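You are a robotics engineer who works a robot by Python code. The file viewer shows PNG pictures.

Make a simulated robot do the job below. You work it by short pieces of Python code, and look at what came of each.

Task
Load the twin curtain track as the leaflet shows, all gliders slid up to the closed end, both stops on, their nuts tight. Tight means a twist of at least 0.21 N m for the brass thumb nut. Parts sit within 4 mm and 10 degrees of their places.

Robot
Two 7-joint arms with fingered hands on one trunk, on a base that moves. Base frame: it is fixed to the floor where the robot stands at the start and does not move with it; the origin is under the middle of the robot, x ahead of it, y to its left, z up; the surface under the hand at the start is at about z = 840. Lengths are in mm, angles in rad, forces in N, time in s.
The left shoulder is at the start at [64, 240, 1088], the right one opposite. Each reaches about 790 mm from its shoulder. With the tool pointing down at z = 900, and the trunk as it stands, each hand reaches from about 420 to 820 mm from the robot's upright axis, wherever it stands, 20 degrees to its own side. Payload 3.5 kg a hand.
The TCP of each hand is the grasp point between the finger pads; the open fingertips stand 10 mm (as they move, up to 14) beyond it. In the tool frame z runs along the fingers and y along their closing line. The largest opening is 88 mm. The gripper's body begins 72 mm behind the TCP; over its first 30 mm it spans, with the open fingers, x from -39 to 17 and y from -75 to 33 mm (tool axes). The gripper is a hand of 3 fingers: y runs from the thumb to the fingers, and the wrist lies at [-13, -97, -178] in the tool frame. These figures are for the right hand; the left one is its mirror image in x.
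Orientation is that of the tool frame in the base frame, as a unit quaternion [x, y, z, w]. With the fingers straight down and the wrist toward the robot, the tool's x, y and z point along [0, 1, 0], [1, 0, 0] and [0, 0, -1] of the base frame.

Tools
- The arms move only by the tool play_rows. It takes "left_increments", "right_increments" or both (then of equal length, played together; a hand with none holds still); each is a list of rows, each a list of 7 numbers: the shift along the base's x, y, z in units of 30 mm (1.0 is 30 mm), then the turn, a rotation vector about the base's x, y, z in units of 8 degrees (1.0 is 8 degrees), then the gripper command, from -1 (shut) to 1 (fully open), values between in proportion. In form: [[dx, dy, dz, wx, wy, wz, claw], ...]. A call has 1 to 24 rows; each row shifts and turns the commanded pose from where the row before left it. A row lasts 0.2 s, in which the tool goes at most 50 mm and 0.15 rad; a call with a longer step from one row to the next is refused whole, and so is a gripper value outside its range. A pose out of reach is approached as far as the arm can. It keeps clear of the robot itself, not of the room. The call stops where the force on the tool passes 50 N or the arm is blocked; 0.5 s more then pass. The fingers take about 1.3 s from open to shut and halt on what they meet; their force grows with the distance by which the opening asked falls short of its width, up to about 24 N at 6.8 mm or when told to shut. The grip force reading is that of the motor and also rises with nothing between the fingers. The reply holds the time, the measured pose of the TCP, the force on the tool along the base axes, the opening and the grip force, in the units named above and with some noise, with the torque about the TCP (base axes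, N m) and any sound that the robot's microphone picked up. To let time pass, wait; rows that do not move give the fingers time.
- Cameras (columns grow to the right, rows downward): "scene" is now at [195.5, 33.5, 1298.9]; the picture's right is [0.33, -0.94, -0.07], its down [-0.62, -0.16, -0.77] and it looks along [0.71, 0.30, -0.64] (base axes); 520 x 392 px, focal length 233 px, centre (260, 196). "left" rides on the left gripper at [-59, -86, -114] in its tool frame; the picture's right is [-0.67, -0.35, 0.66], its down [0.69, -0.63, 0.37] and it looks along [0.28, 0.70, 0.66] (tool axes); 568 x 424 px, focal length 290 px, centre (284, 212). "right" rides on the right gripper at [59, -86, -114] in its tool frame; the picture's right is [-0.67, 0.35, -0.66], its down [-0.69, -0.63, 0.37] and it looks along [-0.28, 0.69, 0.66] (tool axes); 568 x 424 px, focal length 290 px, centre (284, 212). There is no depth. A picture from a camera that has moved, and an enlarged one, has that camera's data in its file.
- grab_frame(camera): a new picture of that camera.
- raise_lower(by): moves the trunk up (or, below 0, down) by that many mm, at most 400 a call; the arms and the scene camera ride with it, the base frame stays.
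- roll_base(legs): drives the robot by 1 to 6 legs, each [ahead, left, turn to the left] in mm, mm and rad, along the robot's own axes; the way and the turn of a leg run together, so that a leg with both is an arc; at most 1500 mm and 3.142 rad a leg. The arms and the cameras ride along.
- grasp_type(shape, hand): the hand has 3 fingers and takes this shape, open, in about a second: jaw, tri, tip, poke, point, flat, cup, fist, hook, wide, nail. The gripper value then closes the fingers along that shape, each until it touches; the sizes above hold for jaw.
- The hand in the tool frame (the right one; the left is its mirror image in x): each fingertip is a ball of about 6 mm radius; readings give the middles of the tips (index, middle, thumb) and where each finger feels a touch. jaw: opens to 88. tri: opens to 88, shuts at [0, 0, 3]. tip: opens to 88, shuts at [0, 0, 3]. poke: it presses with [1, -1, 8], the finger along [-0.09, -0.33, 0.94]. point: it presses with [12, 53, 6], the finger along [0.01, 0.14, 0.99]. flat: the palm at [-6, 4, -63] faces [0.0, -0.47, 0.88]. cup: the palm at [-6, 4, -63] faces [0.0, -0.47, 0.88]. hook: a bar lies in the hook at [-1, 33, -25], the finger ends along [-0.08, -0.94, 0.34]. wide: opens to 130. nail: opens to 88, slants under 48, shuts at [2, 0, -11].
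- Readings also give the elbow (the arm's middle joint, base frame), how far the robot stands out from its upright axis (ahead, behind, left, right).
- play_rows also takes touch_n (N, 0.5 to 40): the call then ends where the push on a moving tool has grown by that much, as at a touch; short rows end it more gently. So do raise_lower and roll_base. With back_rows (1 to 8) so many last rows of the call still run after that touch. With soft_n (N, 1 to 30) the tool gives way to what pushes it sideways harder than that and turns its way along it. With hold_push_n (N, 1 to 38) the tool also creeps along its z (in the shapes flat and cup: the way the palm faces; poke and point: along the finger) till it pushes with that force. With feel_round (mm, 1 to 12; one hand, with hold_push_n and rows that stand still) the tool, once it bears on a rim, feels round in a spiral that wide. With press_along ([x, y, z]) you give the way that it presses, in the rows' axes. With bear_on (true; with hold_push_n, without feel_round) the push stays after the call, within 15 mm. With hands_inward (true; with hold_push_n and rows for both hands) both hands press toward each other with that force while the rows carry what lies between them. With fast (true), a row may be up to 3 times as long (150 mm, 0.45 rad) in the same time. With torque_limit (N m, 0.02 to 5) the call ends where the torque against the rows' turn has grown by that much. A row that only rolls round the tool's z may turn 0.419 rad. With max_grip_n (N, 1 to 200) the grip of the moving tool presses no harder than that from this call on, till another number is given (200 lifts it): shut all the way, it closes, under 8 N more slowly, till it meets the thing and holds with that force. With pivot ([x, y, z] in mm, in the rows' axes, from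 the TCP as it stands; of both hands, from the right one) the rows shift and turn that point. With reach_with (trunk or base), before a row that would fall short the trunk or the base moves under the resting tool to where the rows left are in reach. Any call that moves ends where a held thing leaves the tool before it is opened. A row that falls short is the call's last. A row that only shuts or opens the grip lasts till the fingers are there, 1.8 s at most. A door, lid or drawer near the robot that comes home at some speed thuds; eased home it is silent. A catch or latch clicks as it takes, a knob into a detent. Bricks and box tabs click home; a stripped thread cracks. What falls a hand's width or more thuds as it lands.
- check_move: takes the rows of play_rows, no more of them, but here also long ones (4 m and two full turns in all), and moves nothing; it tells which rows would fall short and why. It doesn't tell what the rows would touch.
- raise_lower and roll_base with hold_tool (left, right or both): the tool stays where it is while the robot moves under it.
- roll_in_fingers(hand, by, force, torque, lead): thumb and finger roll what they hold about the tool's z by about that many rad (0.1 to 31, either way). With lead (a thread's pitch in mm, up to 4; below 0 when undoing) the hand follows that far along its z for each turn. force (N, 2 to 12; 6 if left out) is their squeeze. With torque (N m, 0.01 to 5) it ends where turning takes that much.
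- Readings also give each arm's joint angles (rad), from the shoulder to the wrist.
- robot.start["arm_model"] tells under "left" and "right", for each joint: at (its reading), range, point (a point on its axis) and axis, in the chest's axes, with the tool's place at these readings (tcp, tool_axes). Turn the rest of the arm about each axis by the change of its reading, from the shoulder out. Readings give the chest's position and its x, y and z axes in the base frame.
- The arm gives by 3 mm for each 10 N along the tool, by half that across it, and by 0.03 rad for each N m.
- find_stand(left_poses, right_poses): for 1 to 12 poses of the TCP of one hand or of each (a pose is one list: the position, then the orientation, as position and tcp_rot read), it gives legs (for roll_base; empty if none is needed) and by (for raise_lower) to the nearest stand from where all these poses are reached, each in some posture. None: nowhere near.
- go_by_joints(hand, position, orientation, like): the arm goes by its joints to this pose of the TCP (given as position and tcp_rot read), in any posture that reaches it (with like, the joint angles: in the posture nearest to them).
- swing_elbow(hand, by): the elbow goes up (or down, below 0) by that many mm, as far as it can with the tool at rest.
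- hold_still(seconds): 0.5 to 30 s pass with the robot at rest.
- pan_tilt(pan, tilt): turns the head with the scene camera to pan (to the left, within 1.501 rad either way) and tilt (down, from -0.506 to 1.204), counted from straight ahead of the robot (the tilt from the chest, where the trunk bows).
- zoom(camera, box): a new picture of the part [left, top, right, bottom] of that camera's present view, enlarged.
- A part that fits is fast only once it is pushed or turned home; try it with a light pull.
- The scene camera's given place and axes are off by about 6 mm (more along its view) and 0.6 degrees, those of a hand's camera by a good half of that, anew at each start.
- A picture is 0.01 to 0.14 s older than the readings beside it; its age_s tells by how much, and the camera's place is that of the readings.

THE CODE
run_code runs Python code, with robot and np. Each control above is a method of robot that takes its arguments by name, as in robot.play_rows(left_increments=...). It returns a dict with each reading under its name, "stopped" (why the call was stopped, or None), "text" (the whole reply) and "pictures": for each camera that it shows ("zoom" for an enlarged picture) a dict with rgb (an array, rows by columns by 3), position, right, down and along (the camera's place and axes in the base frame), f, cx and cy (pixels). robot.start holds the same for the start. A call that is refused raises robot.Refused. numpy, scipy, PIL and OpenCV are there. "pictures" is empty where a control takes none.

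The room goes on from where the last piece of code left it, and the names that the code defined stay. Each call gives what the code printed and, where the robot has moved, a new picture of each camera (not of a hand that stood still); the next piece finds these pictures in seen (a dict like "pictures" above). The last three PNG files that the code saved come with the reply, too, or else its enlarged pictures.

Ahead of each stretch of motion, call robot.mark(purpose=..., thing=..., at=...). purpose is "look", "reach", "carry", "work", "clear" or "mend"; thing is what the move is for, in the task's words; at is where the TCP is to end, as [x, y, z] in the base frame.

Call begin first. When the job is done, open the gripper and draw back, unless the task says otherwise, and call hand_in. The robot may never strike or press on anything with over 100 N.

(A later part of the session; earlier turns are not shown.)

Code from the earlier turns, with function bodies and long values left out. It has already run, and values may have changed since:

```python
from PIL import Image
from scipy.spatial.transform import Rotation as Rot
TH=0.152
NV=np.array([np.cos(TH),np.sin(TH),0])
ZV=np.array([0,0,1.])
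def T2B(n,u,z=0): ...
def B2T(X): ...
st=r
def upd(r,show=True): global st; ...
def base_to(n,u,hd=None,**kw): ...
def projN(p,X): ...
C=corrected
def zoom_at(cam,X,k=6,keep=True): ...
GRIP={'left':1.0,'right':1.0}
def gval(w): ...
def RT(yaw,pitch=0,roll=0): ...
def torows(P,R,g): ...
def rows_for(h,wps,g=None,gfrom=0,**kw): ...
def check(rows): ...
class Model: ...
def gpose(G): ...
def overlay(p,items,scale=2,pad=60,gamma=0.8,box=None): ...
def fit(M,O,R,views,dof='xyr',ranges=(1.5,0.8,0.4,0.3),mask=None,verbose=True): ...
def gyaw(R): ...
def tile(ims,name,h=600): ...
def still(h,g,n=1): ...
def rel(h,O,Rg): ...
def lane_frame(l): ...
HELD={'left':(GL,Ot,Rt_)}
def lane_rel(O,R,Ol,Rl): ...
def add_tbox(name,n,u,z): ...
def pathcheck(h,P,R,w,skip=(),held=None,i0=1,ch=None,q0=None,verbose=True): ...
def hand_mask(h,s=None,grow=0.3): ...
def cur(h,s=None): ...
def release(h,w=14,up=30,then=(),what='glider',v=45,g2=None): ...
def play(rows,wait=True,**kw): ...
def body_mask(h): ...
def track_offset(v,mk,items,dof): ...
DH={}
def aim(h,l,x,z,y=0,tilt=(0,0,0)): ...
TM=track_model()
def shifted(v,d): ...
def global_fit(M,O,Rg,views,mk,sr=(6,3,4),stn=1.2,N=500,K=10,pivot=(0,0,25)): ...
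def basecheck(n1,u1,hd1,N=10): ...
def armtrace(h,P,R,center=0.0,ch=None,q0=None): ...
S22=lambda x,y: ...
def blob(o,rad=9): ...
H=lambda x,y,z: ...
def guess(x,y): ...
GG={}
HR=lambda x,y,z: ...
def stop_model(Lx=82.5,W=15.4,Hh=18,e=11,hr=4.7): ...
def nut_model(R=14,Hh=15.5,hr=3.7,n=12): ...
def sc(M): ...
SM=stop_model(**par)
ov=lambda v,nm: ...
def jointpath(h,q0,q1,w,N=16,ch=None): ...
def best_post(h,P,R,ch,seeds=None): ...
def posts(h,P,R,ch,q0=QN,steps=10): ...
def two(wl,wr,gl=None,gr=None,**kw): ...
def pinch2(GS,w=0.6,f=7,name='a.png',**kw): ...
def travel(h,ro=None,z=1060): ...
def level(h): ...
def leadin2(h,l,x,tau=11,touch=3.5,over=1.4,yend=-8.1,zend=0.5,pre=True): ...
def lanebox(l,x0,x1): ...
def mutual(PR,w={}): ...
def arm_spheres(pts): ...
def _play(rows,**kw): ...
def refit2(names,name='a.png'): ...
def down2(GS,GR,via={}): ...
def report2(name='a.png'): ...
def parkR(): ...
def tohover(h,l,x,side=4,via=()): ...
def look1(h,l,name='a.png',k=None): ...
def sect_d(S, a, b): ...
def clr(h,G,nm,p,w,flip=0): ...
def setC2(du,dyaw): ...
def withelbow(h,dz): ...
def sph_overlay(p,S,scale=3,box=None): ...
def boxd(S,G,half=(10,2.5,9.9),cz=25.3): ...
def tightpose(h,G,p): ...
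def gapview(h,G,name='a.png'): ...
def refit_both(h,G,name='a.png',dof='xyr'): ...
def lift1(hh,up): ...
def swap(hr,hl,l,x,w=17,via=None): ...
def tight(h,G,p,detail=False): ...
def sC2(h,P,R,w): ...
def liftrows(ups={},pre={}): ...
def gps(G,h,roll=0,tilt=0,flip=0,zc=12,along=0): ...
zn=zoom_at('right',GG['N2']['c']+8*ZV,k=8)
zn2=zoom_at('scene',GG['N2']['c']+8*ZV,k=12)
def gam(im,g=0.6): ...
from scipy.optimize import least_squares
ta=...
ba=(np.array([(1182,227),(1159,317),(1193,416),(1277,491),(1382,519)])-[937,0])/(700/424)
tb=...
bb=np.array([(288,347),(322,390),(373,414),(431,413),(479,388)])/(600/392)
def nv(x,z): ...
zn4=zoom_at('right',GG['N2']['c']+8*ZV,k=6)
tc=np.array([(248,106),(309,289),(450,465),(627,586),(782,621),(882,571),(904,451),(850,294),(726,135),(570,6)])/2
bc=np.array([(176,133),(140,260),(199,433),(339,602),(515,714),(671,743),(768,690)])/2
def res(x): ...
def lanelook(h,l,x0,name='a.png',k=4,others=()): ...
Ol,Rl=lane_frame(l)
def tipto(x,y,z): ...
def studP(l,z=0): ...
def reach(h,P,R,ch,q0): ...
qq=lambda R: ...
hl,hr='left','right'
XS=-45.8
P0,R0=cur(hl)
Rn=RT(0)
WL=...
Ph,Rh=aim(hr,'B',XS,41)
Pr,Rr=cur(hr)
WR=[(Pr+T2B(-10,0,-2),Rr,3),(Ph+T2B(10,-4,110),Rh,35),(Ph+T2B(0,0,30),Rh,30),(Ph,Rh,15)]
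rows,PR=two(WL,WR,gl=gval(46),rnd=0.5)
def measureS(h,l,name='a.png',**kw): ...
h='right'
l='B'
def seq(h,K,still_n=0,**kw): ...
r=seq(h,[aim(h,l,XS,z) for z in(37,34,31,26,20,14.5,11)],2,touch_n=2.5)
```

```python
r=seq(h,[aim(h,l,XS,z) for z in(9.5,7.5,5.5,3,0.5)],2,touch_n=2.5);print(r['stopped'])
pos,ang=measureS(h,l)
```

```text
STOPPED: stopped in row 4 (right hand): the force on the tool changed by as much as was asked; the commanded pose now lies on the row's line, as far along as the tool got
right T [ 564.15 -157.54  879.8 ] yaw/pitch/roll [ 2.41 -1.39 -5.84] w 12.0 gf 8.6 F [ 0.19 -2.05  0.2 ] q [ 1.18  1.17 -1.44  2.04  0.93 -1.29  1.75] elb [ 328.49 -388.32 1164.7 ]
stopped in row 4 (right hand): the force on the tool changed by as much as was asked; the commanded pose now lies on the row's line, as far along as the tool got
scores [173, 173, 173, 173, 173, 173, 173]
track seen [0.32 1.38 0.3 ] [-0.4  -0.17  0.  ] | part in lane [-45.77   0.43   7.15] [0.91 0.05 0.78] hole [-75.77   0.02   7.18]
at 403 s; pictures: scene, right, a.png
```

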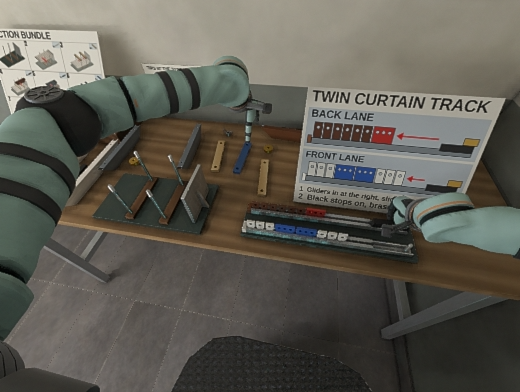

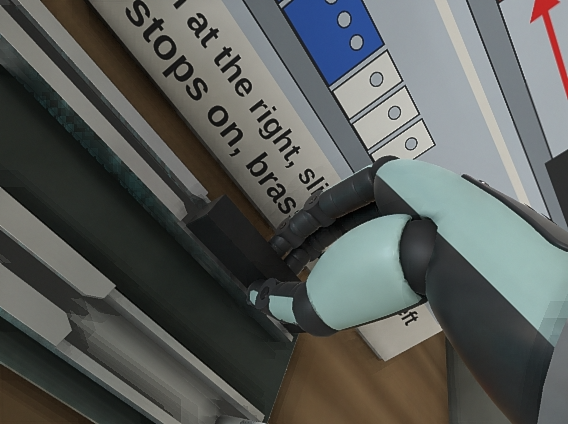

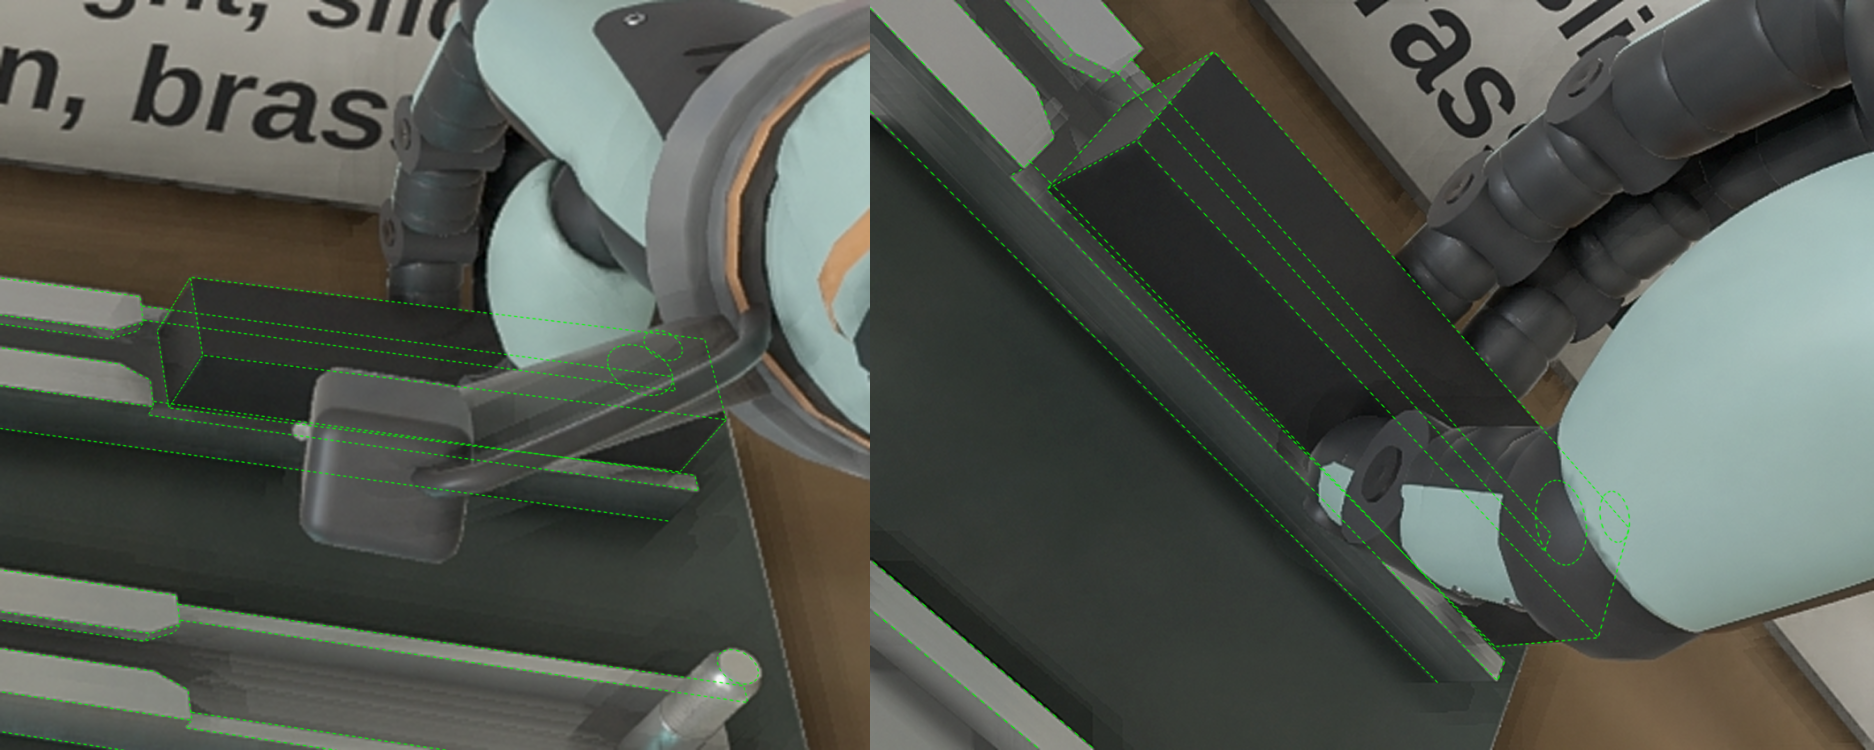

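```python
XS2=XS-0.6
r=seq(h,[aim(h,l,XS2,7.5,y=-0.1,tilt=(0,0,-0.2))]+[aim(h,l,XS2,z,y=-0.1,tilt=(0,0,-0.1)) for z in(6,4,2,0.3)],2,touch_n=3);print(r['stopped'])
pos,ang=measureS(h,l)
```

```text
STOPPED: stopped in row 4 (right hand): the force on the tool changed by as much as was asked; the commanded pose now lies on the row's line, as far along as the tool got
right T [ 565.83 -157.79  878.5 ] yaw/pitch/roll [ 1.48 -2.26 -5.74] w 11.8 gf 7.7 F [1.33 0.1  1.7 ] q [ 1.17  1.17 -1.43  2.04  0.91 -1.3   1.78] elb [ 323.58 -385.34 1161.7 ]
stopped in row 4 (right hand): the force on the tool changed by as much as was asked; the commanded pose now lies on the row's line, as far along as the tool got
scores [169, 169, 169, 169, 169, 169, 169]
track seen [ 1.1   1.47 -0.36] [-0.46 -0.08  0.  ] | part in lane [-45.97  -1.61   6.48] [-2.2   0.   -1.52] hole [-75.95  -0.81   6.48]
at 409 s; pictures: scene, a.png
```

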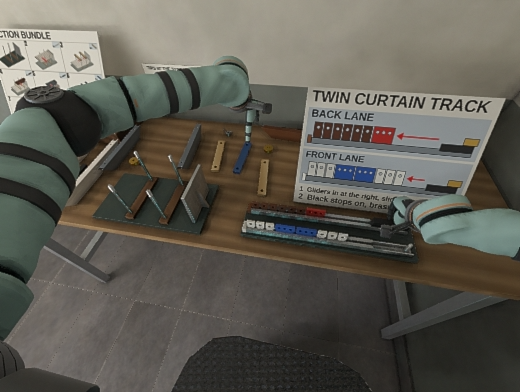

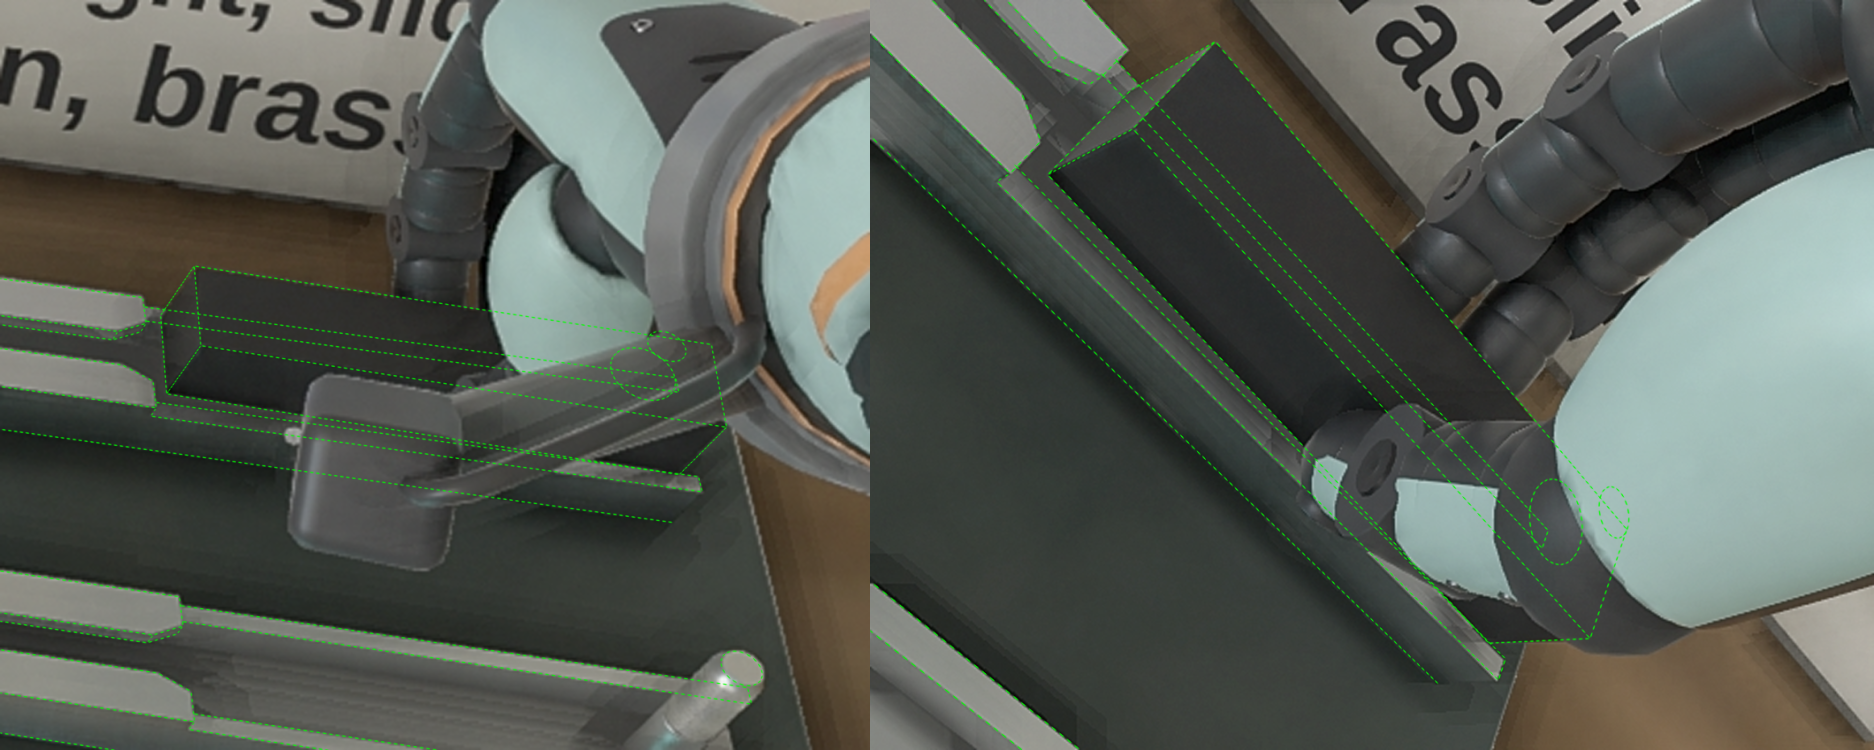

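```python
p0=pos.copy();a0=ang.copy()
K=[aim(h,l,p0[0],p0[2]+dz,y=p0[1]+dy,tilt=(tx,0,yw)) for dy,dz,tx,yw in[(0.7,-0.1,-3,-0.9),(1.4,-0.3,-3.3,-0.3),(2.1,-0.6,-3.3,0),(2.0,-2.2,-2.2,0),(1.8,-4.2,-1,0),(1.7,-6.2,0,0)]]
r=seq(h,K,2,touch_n=3.5);print(r['stopped'])
pos,ang=measureS(h,l)
```

```text
STOPPED: stopped in row 4 (right hand): the force on the tool changed by as much as was asked; the commanded pose now lies on the row's line, as far along as the tool got
right T [ 562.97 -157.96  878.3 ] yaw/pitch/roll [ 2.87 -3.64 -5.92] w 12.0 gf 8.2 F [ 3.23  0.62 -0.8 ] q [ 1.15  1.18 -1.43  2.06  0.85 -1.29  1.78] elb [ 321.3  -390.35 1156.2 ]
stopped in row 4 (right hand): the force on the tool changed by as much as was asked; the commanded pose now lies on the row's line, as far along as the tool got
scores [170, 170, 170, 170, 170, 170, 170]
track seen [ 0.27  0.47 -0.07] [-0.44 -0.18  0.  ] | part in lane [-45.9   -0.67   6.09] [-2.45 -0.42  0.32] hole [-75.9   -0.84   5.87]
at 414 s; pictures: scene, a.png
```

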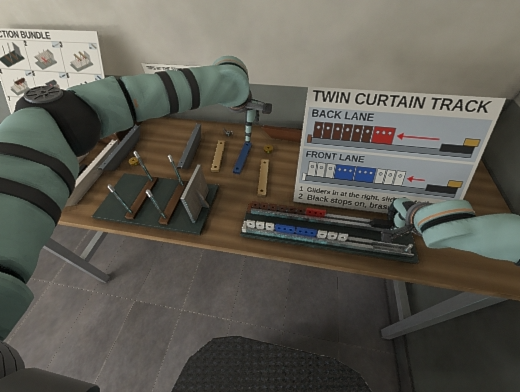

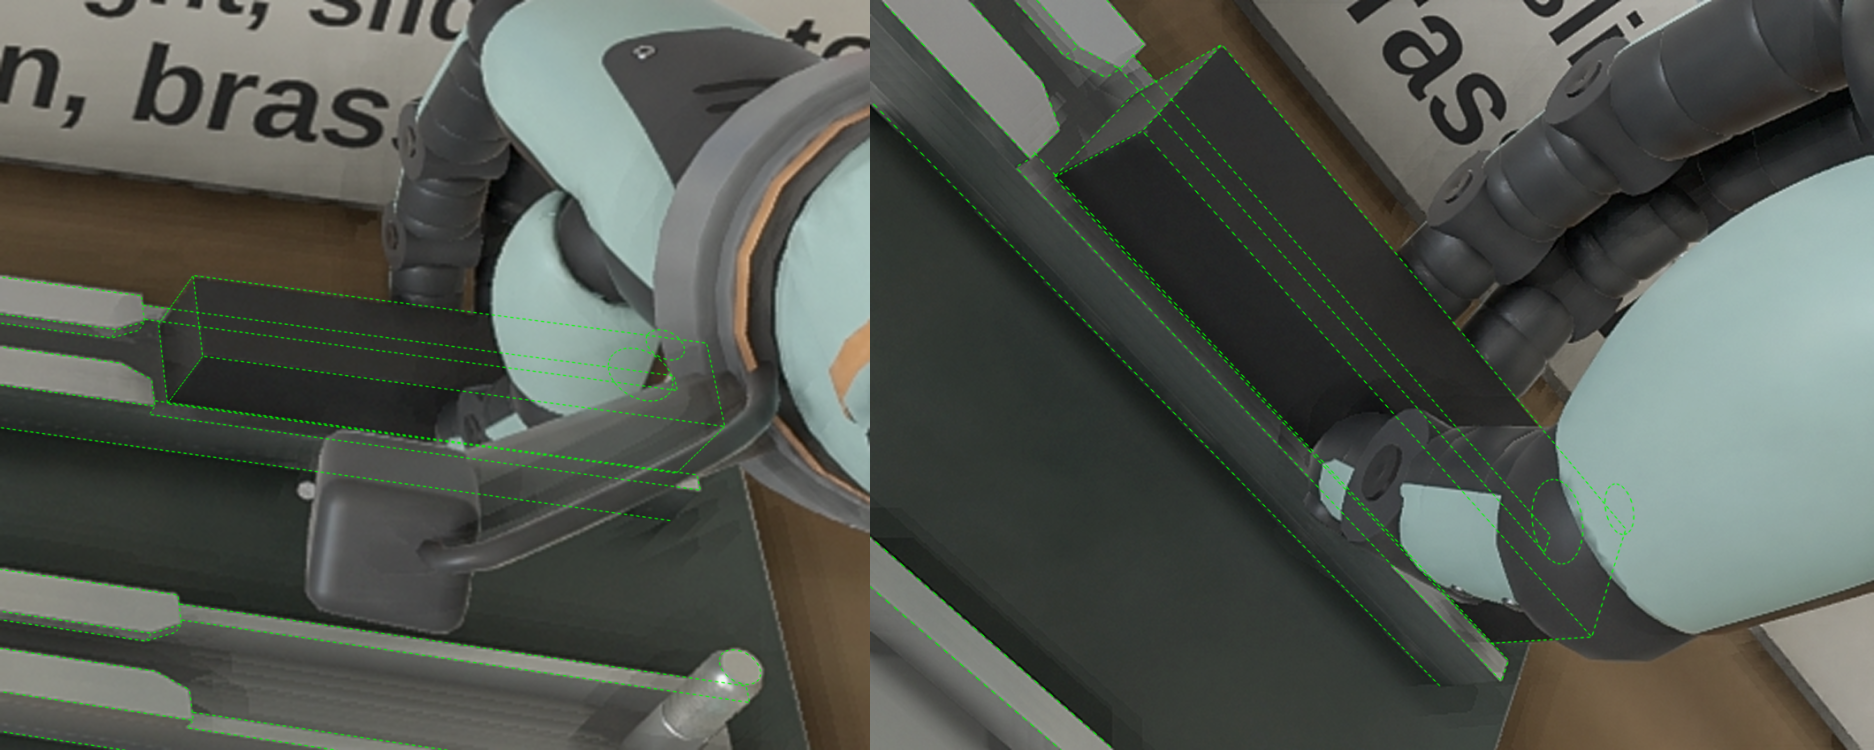

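```python
print(B2T(st[h+'_wrist_torque']))
p0=pos.copy();a0=ang.copy()
K=[aim(h,l,p0[0],p0[2]+dz,y=p0[1]+dy,tilt=(tx,0,0.1)) for dy,dz,tx in[(-0.2,-1.2,-1.6),(-0.4,-2.8,-0.8),(-0.5,-4.6,-0.3),(-0.5,-6.2,0)]]
r=seq(h,K,2,touch_n=4);print(r['stopped'],B2T(st[h+'_wrist_torque']))
pos,ang=measureS(h,l)
```

```text
[-0.02 -0.01  0.  ]
right T [ 563.43 -157.63  872.9 ] yaw/pitch/roll [ 2.98 -1.16 -6.15] w 12.1 gf 8.2 F [ 1.7  -0.16  1.1 ] q [ 1.16  1.16 -1.44  2.03  0.91 -1.28  1.74] elb [ 323.87 -384.78 1157.7 ]
  off aim [-0.72 -0.96  0.93]
mean F in lane [-0.36 -1.24  0.59]
None [ 0.01 -0.    0.03]
scores [88, 88, 87, 86, 86, 86, 85]
track seen [-0.53  0.51  0.38] [-0.42 -0.15  0.  ] | part in lane [-46.59  -0.88   0.56] [-0.43  1.12 -0.41] hole [-76.58  -0.66   1.15]
at 419 s; pictures: scene, right, a.png
```

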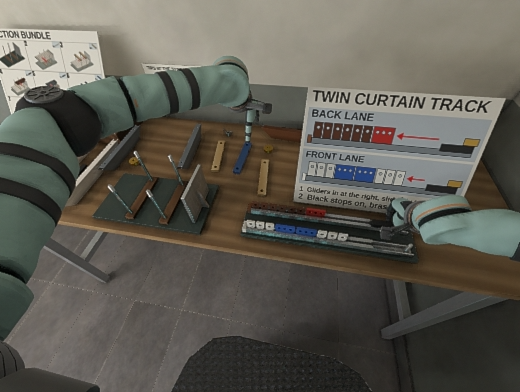

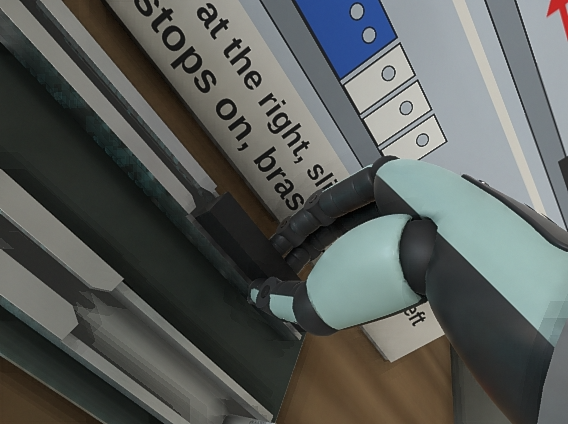

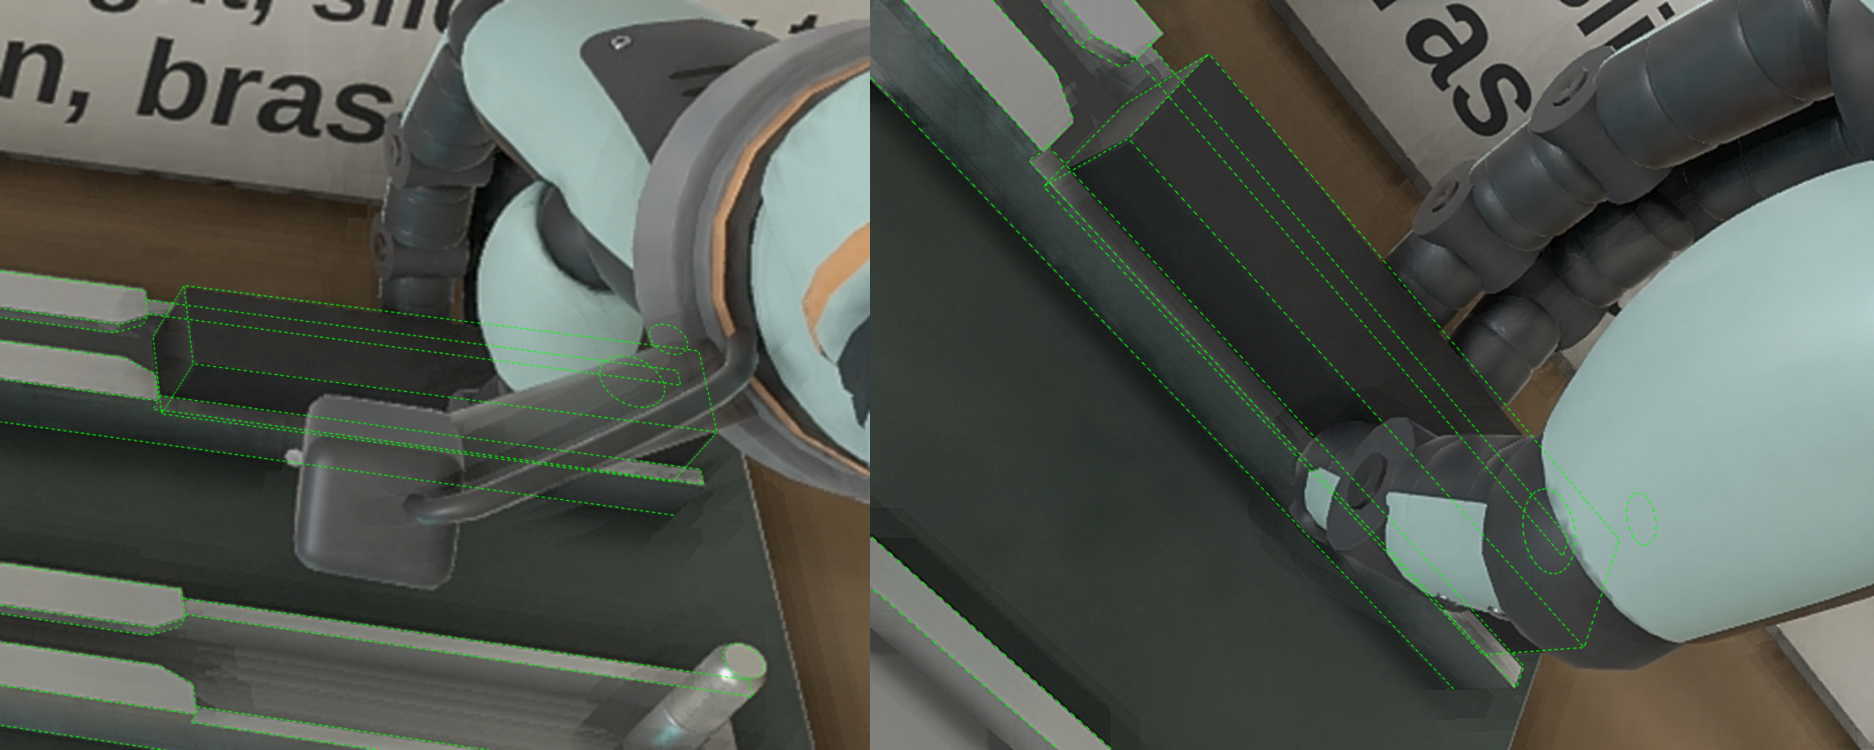

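```python
P0,R0=cur(h);x,y,hd=st['robot x, y, heading'];b=B2T([x,y,0])
Pk,Rk=T2B(b[0]+605,b[1]-235,1178),RT(5,-12,0)
rows,P,R=release(h,w=26,up=40,then=[(P0+T2B(30,0,150),RT(3,-6,-3)),(Pk,Rk)])
pathcheck(h,P[1:],R[1:],26,i0=3);txt=check({h:rows});print(txt[:200])
if 'every row' in txt:
    robot.mark(purpose='clear',thing='black stop',at=[float(v) for v in Pk])
    r=play({h:rows});print(r['stopped']);HELD[h]=None
    Ol,Rl=lane_frame('B');add_tbox('stopB',(564.1-8,564.1+8),(-108.5-88,-108.5-4),(855,872.3))
    zs=zoom_at('scene',Ol+Rl@np.array([-45,20,10]),k=6)
    Ms=[(SM,Ol+Rl@np.array([-45.8,0,0]),Rl),(TM,lane_frame('F')[0],Rl)]
    tile([overlay(zs,[],scale=2,box=[0,0,520,392]),overlay(zs,Ms,scale=2,box=[0,0,520,392])],'a.png',700)
    basecheck(130,45,TH)
```

```text
10 rows | hand studB:23@3 trackB:35@3 studF:40@3 trackF:43@3 leaflet:49@3 | arm sidewall:47@5 studF:159@3 | held  | margin 0.43 ik err 0.0
every row is in reach
right fingertips at the last pose, as now bent (base frame): [[705.0, -45.0, 1177.0], [707.0, -59.0, 1177.0], [682.0, -56.0, 1173.0]]
right T [ 677.31 -158.48 1176.9 ] yaw/pitch/roll [  5.1  -11.76  -0.12] w 24.8 gf 0.1 F [-0.52 -0.73  0.6 ] q [ 1.66  1.25 -1.17  1.7   1.6  -1.32  1.2 ] elb [ 331.3  -370.64 1277.7 ]
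  off aim [-1.38 -0.65 -0.06]
None
left during base move: leaflet:54 leaflet_top:56 wall:97 brownsect:106
right during base move: sidewall:44 leaflet_top:67 leaflet:67 prop:109
at 427 s; pictures: scene, right, a.png
```

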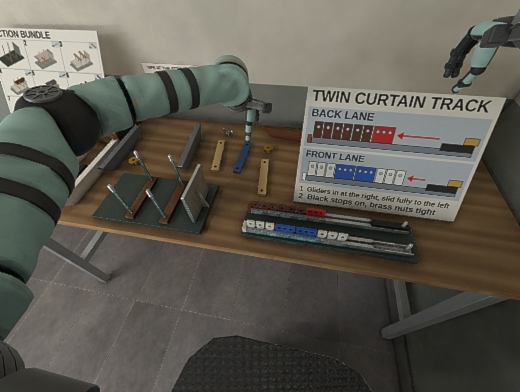

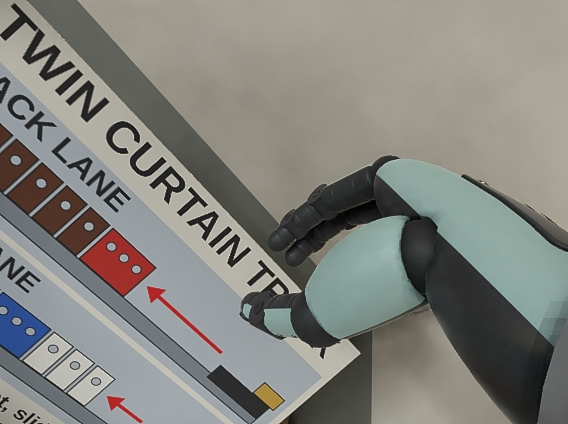

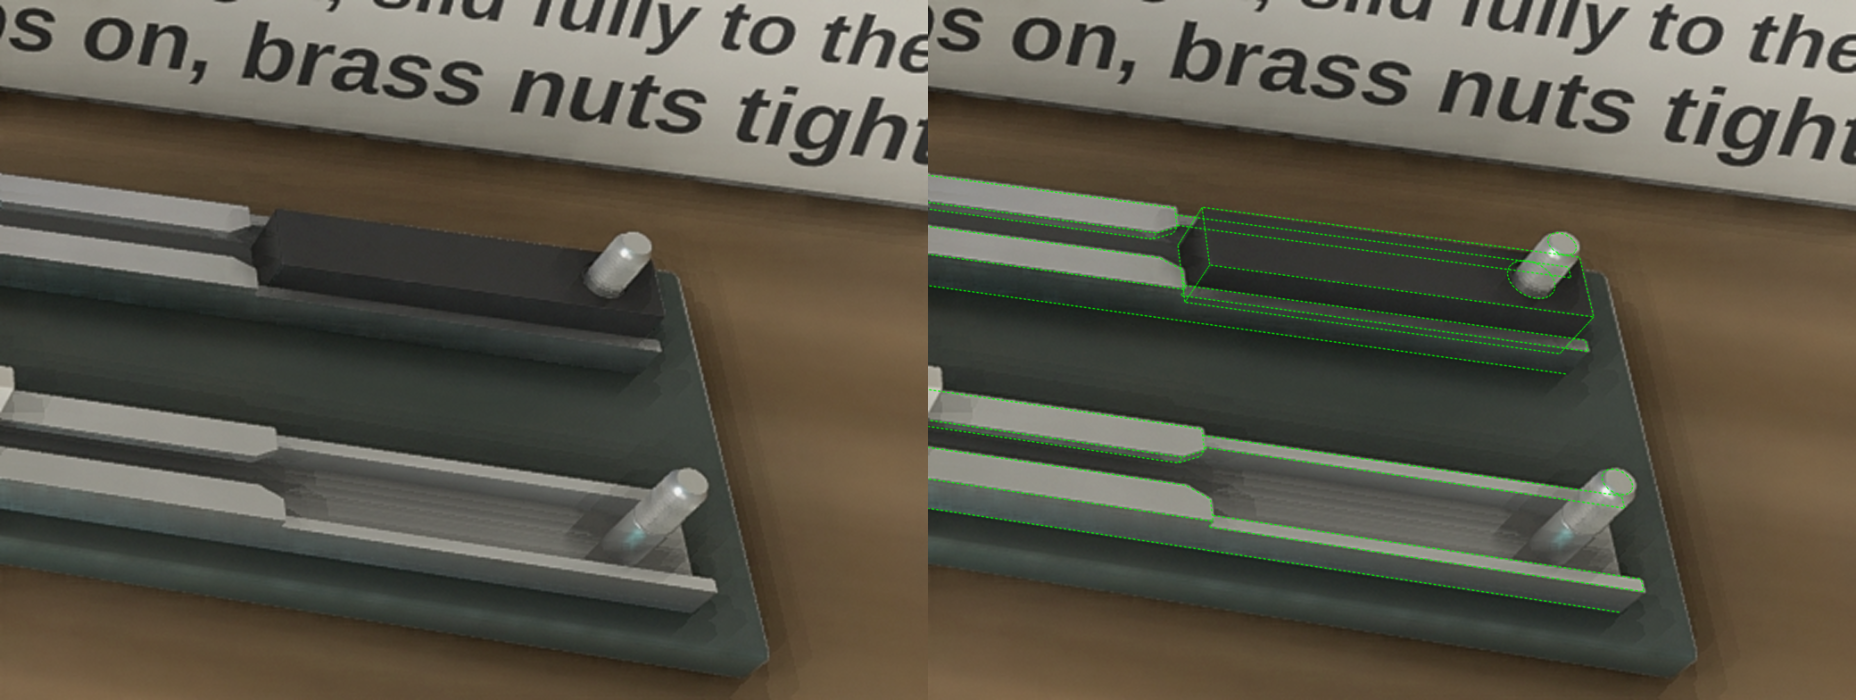

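```python
cN=T2B(824,201,850);zn5=zoom_at('left',cN,k=6)
robot.mark(purpose='reach',thing='brass thumb nut',at=[float(v) for v in T2B(824,201,857)])
r=base_to(132,45);print(r['stopped'])
zn6=zoom_at('left',cN,k=6);zn7=zoom_at('scene',cN,k=10)
tile([overlay(zn5,[],scale=2,box=[0,0,568,424]),overlay(zn6,[],scale=2,box=[0,0,568,424])],'a.png',700)
Image.fromarray(zn7['rgb']).save('b.png')
```

```text
base [129.49  44.2 ] 0.152 out [738.0, 264.0, 415.0, 516.0]
None
at 431 s; pictures: scene, right, left, a.png, b.png
```

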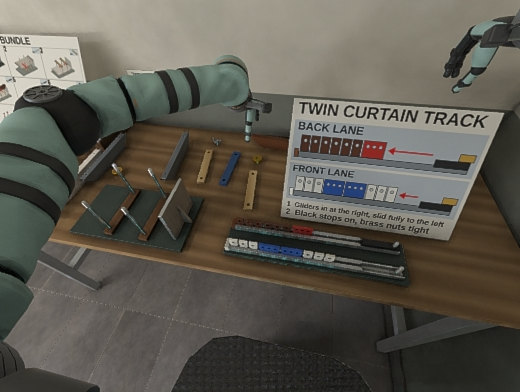

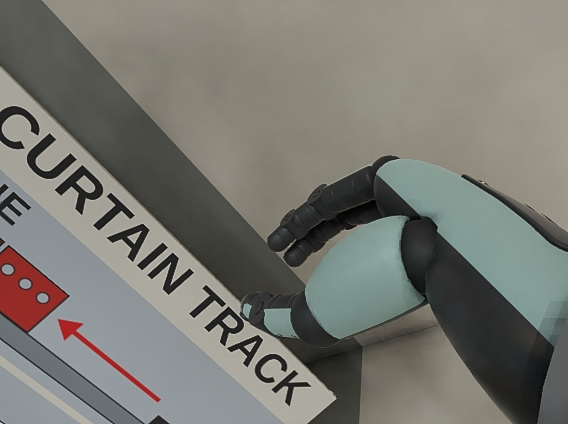

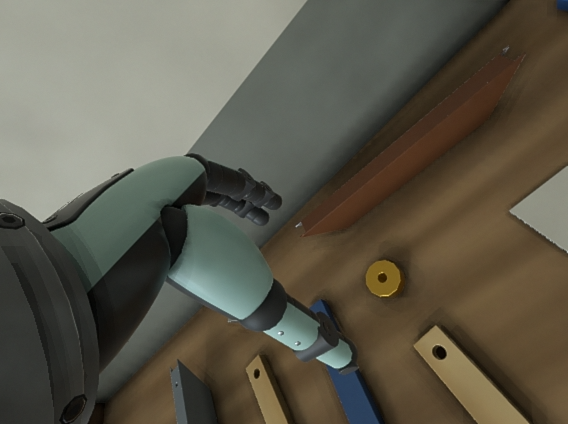

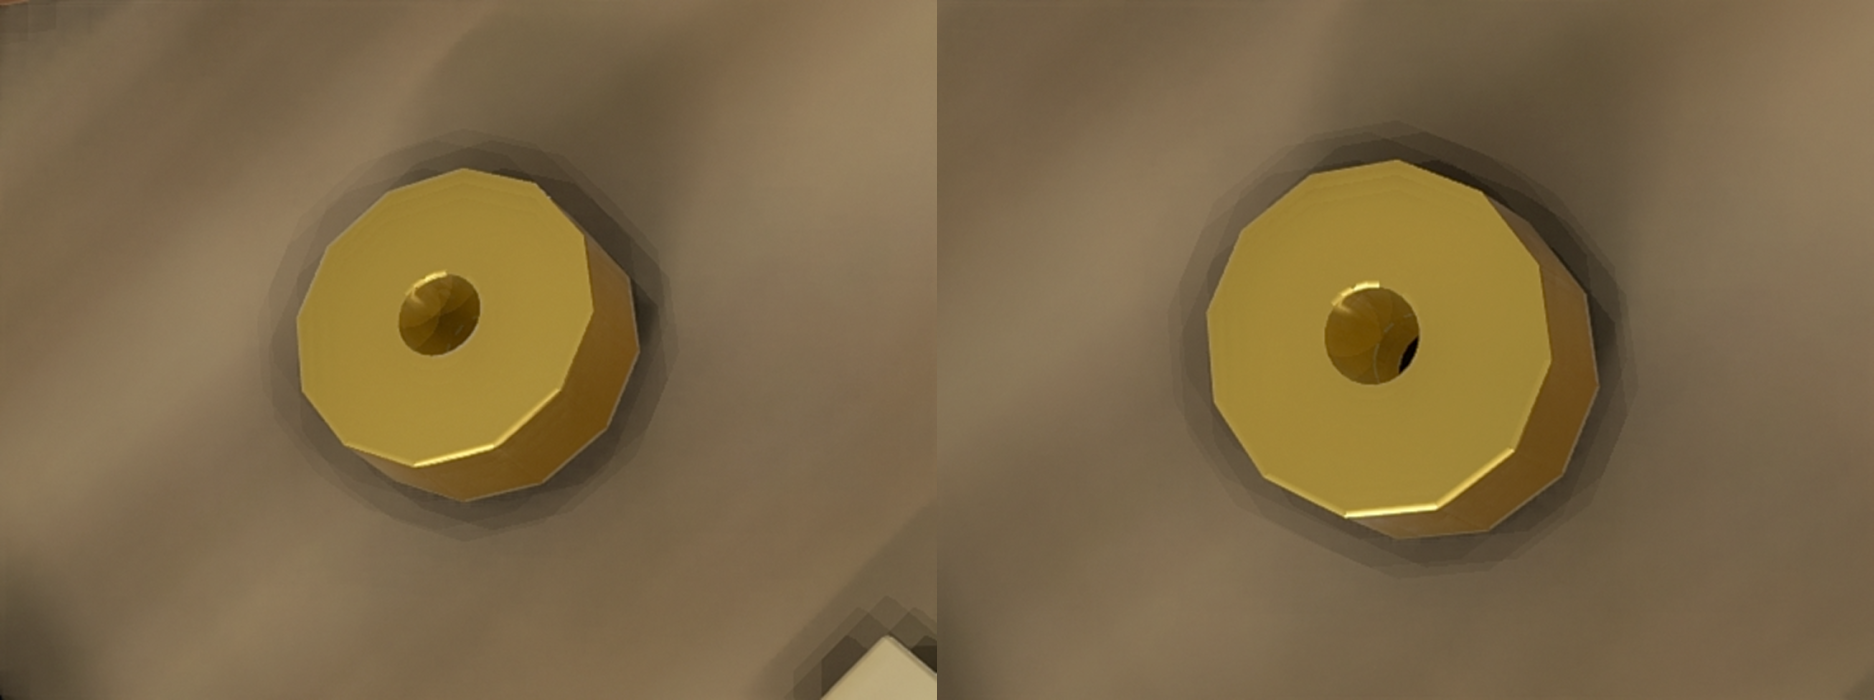

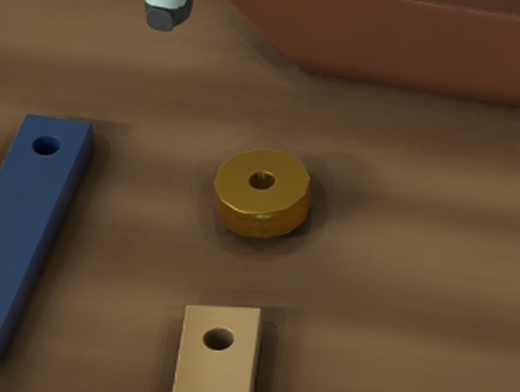

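```python
def nut_model2(R=16.15,z0=7,z1=18.2,hr=4.45):
    a=np.arange(12)*np.pi/6+np.pi/12;V=np.array([[R*np.cos(t),R*np.sin(t),z] for t in a for z in(z0,z1)])
    M=Model([V],[((0,0,z1),(0,0,1),hr)]);M.L=2*R;M.hole=np.zeros(3);return M
NM=nut_model2()
t6=(np.array([(1397,159),(1482,191),(1538,264),(1550,362),(1514,452),(1437,510),(1345,517),(1263,476),(1214,401),(1207,313),(1241,231),(1311,174)])-[937,0])/(700/424)
b6=(np.array([(1587,295),(1598,387),(1563,475),(1488,531),(1398,538)])-[937,0])/(700/424)
t5=np.array([(464,169),(537,183),(584,236),(593,310),(560,390),(494,448),(414,467),(345,445),(302,390),(297,318),(328,246),(389,191)])/(700/424)
b5=np.array([(630,279),(639,351),(607,428),(542,484),(465,501)])/(700/424)
def res(x):
    o=[]
    for p,t_,b_ in((zn5,t5,b5),(zn6,t6,b6)):
        for pts,z in((t_,x[4]),(b_,x[5])):
            uv=projN(C(p),nv(x,z))[0];d=pts[:,None]-uv[None];j=np.linalg.norm(d,axis=2).argmin(1);o+=list(d[np.arange(len(pts)),j].ravel())
    return np.array(o)
best=min([least_squares(res,[*cN[:2],a,16.5,858,847]) for a in np.arange(4)*np.pi/24],key=lambda s:s.cost)
print(best.x.round(2),best.cost,B2T([*best.x[:2],0]),np.degrees(best.x[2]-TH)%30)
def res(x):
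    o=[]
    for p,t_,b_ in((zn,ta,ba),(zn4,tc,bc),(zn2,tb,bb)):
        for pts,z in((t_,x[4]),(b_,x[5])):
            uv=projN(C(p),nv(x,z))[0];d=pts[:,None]-uv[None];j=np.linalg.norm(d,axis=2).argmin(1);o+=list(d[np.arange(len(pts)),j].ravel())
    return np.array(o)
best2=min([least_squares(res,[*GG['N2']['c'][:2],a,16.5,856,843]) for a in np.arange(4)*np.pi/24],key=lambda s:s.cost)
print('N2',best2.x.round(2),best2.cost,B2T([*best2.x[:2],0]),np.degrees(best2.x[2]-TH)%30)
```

```text
[783.29 322.42  -0.12  15.81 859.6  848.8 ] 22.169529444596524 [823.07 200.1    0.  ] 14.174489332082764
N2 [585.94 735.53   0.06  16.   855.62 844.39] 465.34863176814395 [690.55 638.33   0.  ] 24.93691794980881
at 431 s; pictures: none, as the robot has not moved
```

```python
NM=nut_model2(16.0,4,15,4.4)
h='left'
r=upd(robot.grasp_type(shape='tip',hand=h));GRIP[h]=1.0
print(r['text'][:900])
G=dict(c=T2B(824,199.5,841),yaw=-0.8,M=NM)
O,R=fit(NM,G['c'],gpose(G)[1],[zn5,zn6,zn7],dof='xyzr');print(B2T(O),gyaw(R))
tile([overlay(z_,[(NM,O,R)],pad=60) for z_ in(zn5,zn6,zn7)],'a.png',500)
```

```text
time_s: 434.4
left_position: [765.0, 327.2, 983.4]
left_tcp_rot: [0.65, 0.76, -0.001, 0.001]
left_ft_force: [-0.1, 0.8, -0.5]
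left_wrist_torque: [0.02, -0.02, -0.03]
left_width: 83.7
left_grasp_force: 0.2
left_shape: tip
left_fingertips: [[-1.0, 50.1, 2.0], [7.9, -3.7, -36.1], [-0.2, -51.4, 0.6]]
left_joint angles: [1.543, 0.782, -1.412, 1.215, 1.454, -1.148, 1.251]
left_elbow: [412.0, 457.8, 1202.2]
right_position: [756.7, -72.0, 1177.3]
right_tcp_rot: [0.611, 0.784, 0.081, 0.064]
right_ft_force: [0.1, 1.3, -0.6]
right_wrist_torque: [0.04, 0.01, -0.01]
right_width: 24.8
right_grasp_force: 0.1
right_shape: jaw
right_fingertips: [[5.0, 18.7, 4.4], [-9.3, 19.5, 1.8], [0.1, -20.5, 2.7]]
right_joint angles: [1.655, 1.255, -1.173, 1.698, 1.595, -1.321, 1.204]
right_elbow: [449.8, -334.8, 1277.5]
trunk travel left (down, up): [-263.0, 191.0]
robot x, y, heading: [120.9, 63.4, 0.152]
stands out
fit n 539 inliers 380 med 0.12
[824.42 200.82 841.58] -0.5102153921577083
at 434 s; pictures: scene, a.png
```

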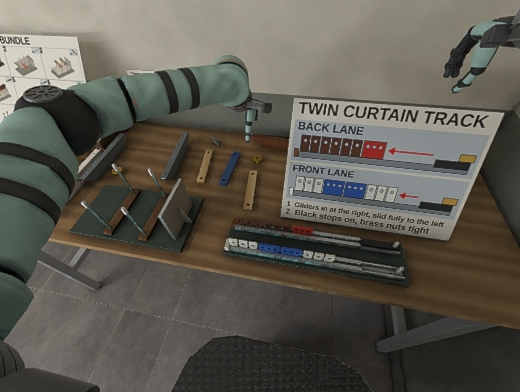

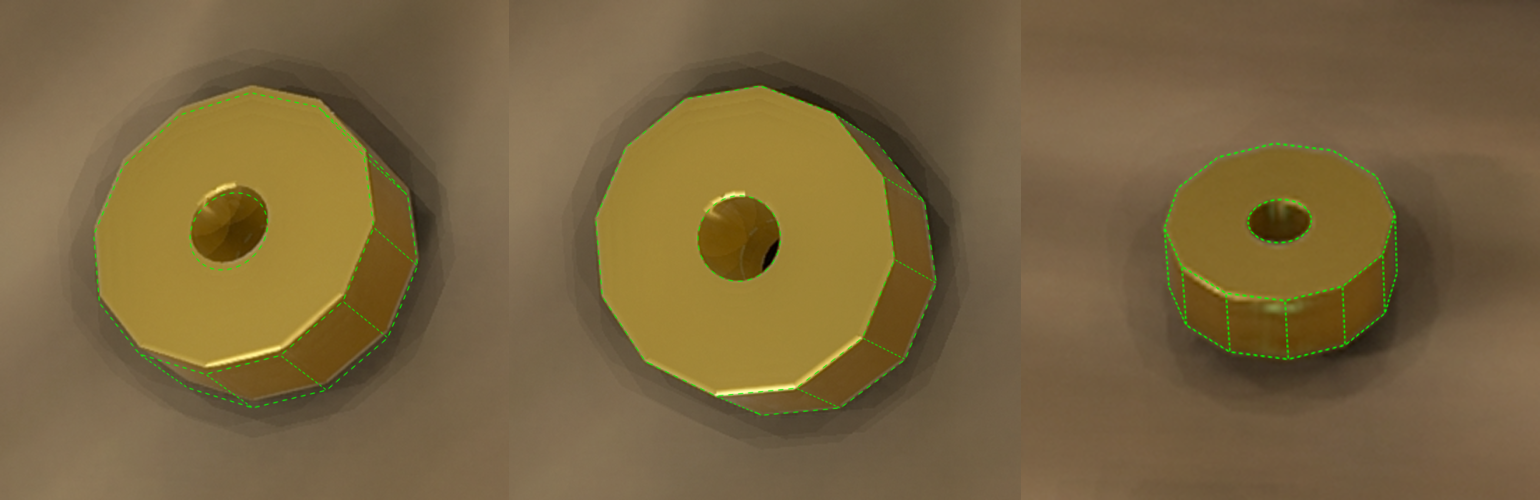

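```python
GN=dict(c=O.copy(),yaw=gyaw(R),M=NM);GG['nut1']=GN
Rg=RT(GN['yaw']);Pg=GN['c']+10*ZV-Rg@np.array([-0.5,-0.6,3])
rows,P,R_=rows_for(h,[(Pg+60*ZV,Rg,35),(Pg+26*ZV,Rg,20)],g=gval(40))
pathcheck(h,P,R_,42);txt=check({h:rows});print(txt[:200]);print(check({h:rows_for(h,[(Pg,Rg)])[0]})[:100])
if 'every row' in txt:
    r=play({h:rows});print(r['stopped'],st[h+'_fingertips'])
    z1=zoom_at(h,GN['c']+10*ZV,k=4);z2=zoom_at('scene',GN['c']+10*ZV,k=8)
    O,R=fit(NM,GN['c'],gpose(GN)[1],[z1],dof='xyr',mask=hand_mask(h));print(B2T(O),gyaw(R))
    tile([overlay(z1,[(NM,O,R)],scale=2,box=[0,0,568,424]),overlay(z2,[(NM,O,R)],scale=2,box=[0,0,520,392])],'a.png',680)
```

```text
5 rows | hand nut1:17@5 leaflet:29@4 brownsect:29@5 table:30@5 leaflet_top:52@1 | arm leaflet:79@5 leaflet_top:83@3 | held  | margin 0.83 ik err 0.0
every row is in reach
left fingertips at the last pose, as now bent (base frame): [[834.0, 330.0, 880.0], [780.0, 331.0, 918.0], [734.0, 317.0, 881.0]]
every row is in reach
left fingertips at the last pose, as now bent (base frame): [[834.0, 330.0, 85
left T [824.53 201.58 881.9 ] yaw/pitch/roll [-0.68  0.    0.  ] w 39.4 gf 0.0 F [-0.21 -0.07 -0.3 ] q [ 1.39  0.58 -1.42  0.92  1.31 -0.93  1.1 ] elb [ 482.48  351.5  1139.9 ]
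  off aim [-1.21 -0.42  0.54]
None [[-1.1, 26.1, 3.6], [6.6, -2.7, -38.6], [0.3, -26.9, 2.6]]
fit n 162 inliers 147 med 0.07
[824.15 200.47 841.58] -0.4063639163192788
at 436 s; pictures: scene, left, a.png
```

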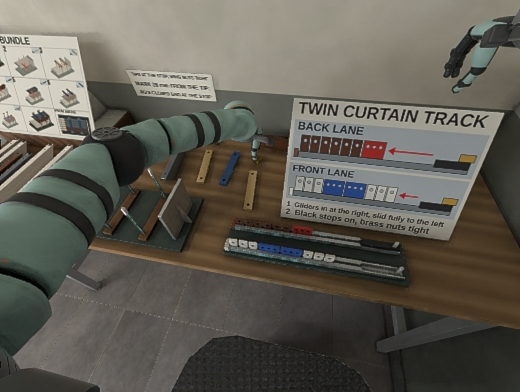

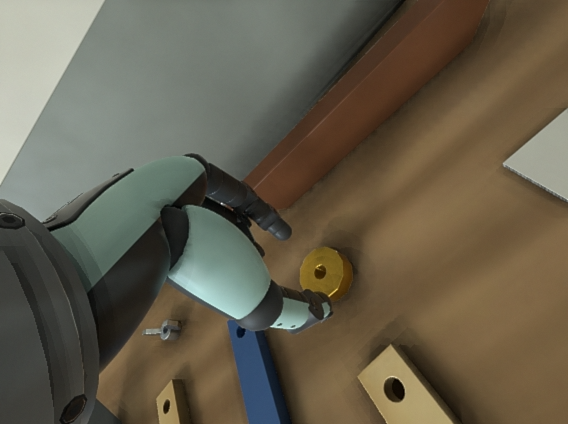

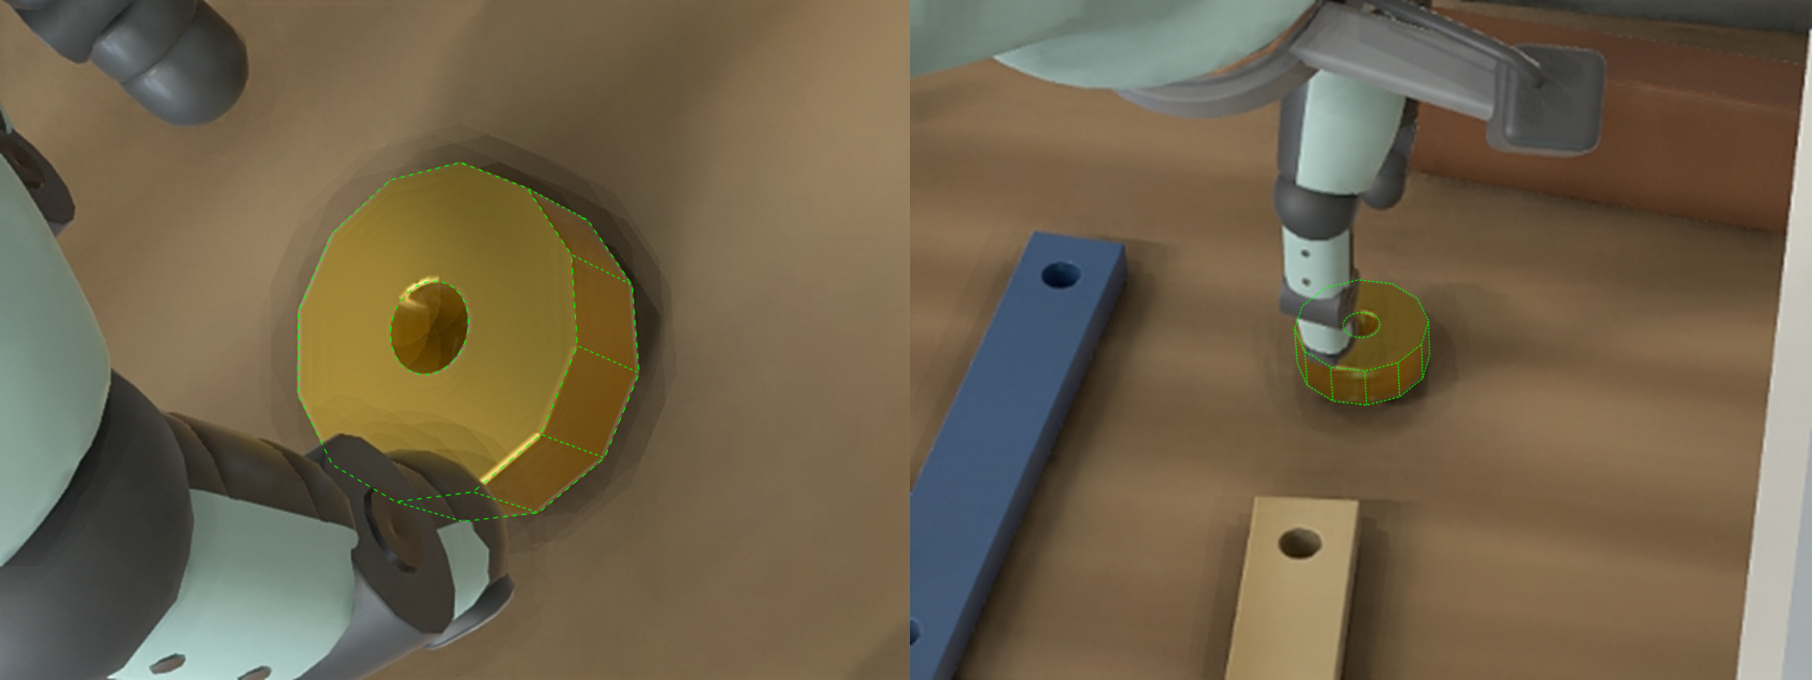

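```python
GN=dict(c=O.copy(),yaw=gyaw(R),M=NM)
Rg=RT(GN['yaw']);Pg=GN['c']+9.8*ZV-Rg@np.array([-0.4,-0.4,3.1])
rows,P,R_=rows_for(h,[(Pg+13*ZV,Rg,12),(Pg,Rg,8)],rnd=0.3)
r=play({h:rows},touch_n=3);print(r['stopped'])
z1=zoom_at(h,GN['c']+10*ZV,k=4);z2=zoom_at('scene',GN['c']+10*ZV,k=8)
O,R=fit(NM,GN['c'],gpose(GN)[1],[z1],dof='xyzr',mask=hand_mask(h));print(B2T(O),gyaw(R))
Ot,Rt_=rel(h,O,R);print('tips',((np.array(st[h+'_fingertips'])-Ot)@Rt_).round(1).tolist())
tile([overlay(z1,[(NM,O,R)],scale=2,box=[0,0,568,424]),overlay(z2,[(NM,O,R)],scale=2,box=[0,0,520,392])],'a.png',680)
```

```text
left T [825.49 201.23 855.6 ] yaw/pitch/roll [-0.27  0.09 -0.07] w 39.0 gf 0.1 F [ 0.25 -0.34  0.1 ] q [ 1.36  0.53 -1.42  0.84  1.28 -0.88  1.08] elb [ 482.64  335.99 1124.9 ]
  off aim [ 0.4  -0.7   0.96]
None
fit n 129 inliers 113 med 0.06
[824.63 199.87 841.26] -0.2689931380378217
tips [[0.3, 26.3, 10.8], [-6.9, -2.3, 52.8], [-0.6, -26.6, 11.7]]
at 438 s; pictures: scene, left, a.png
```

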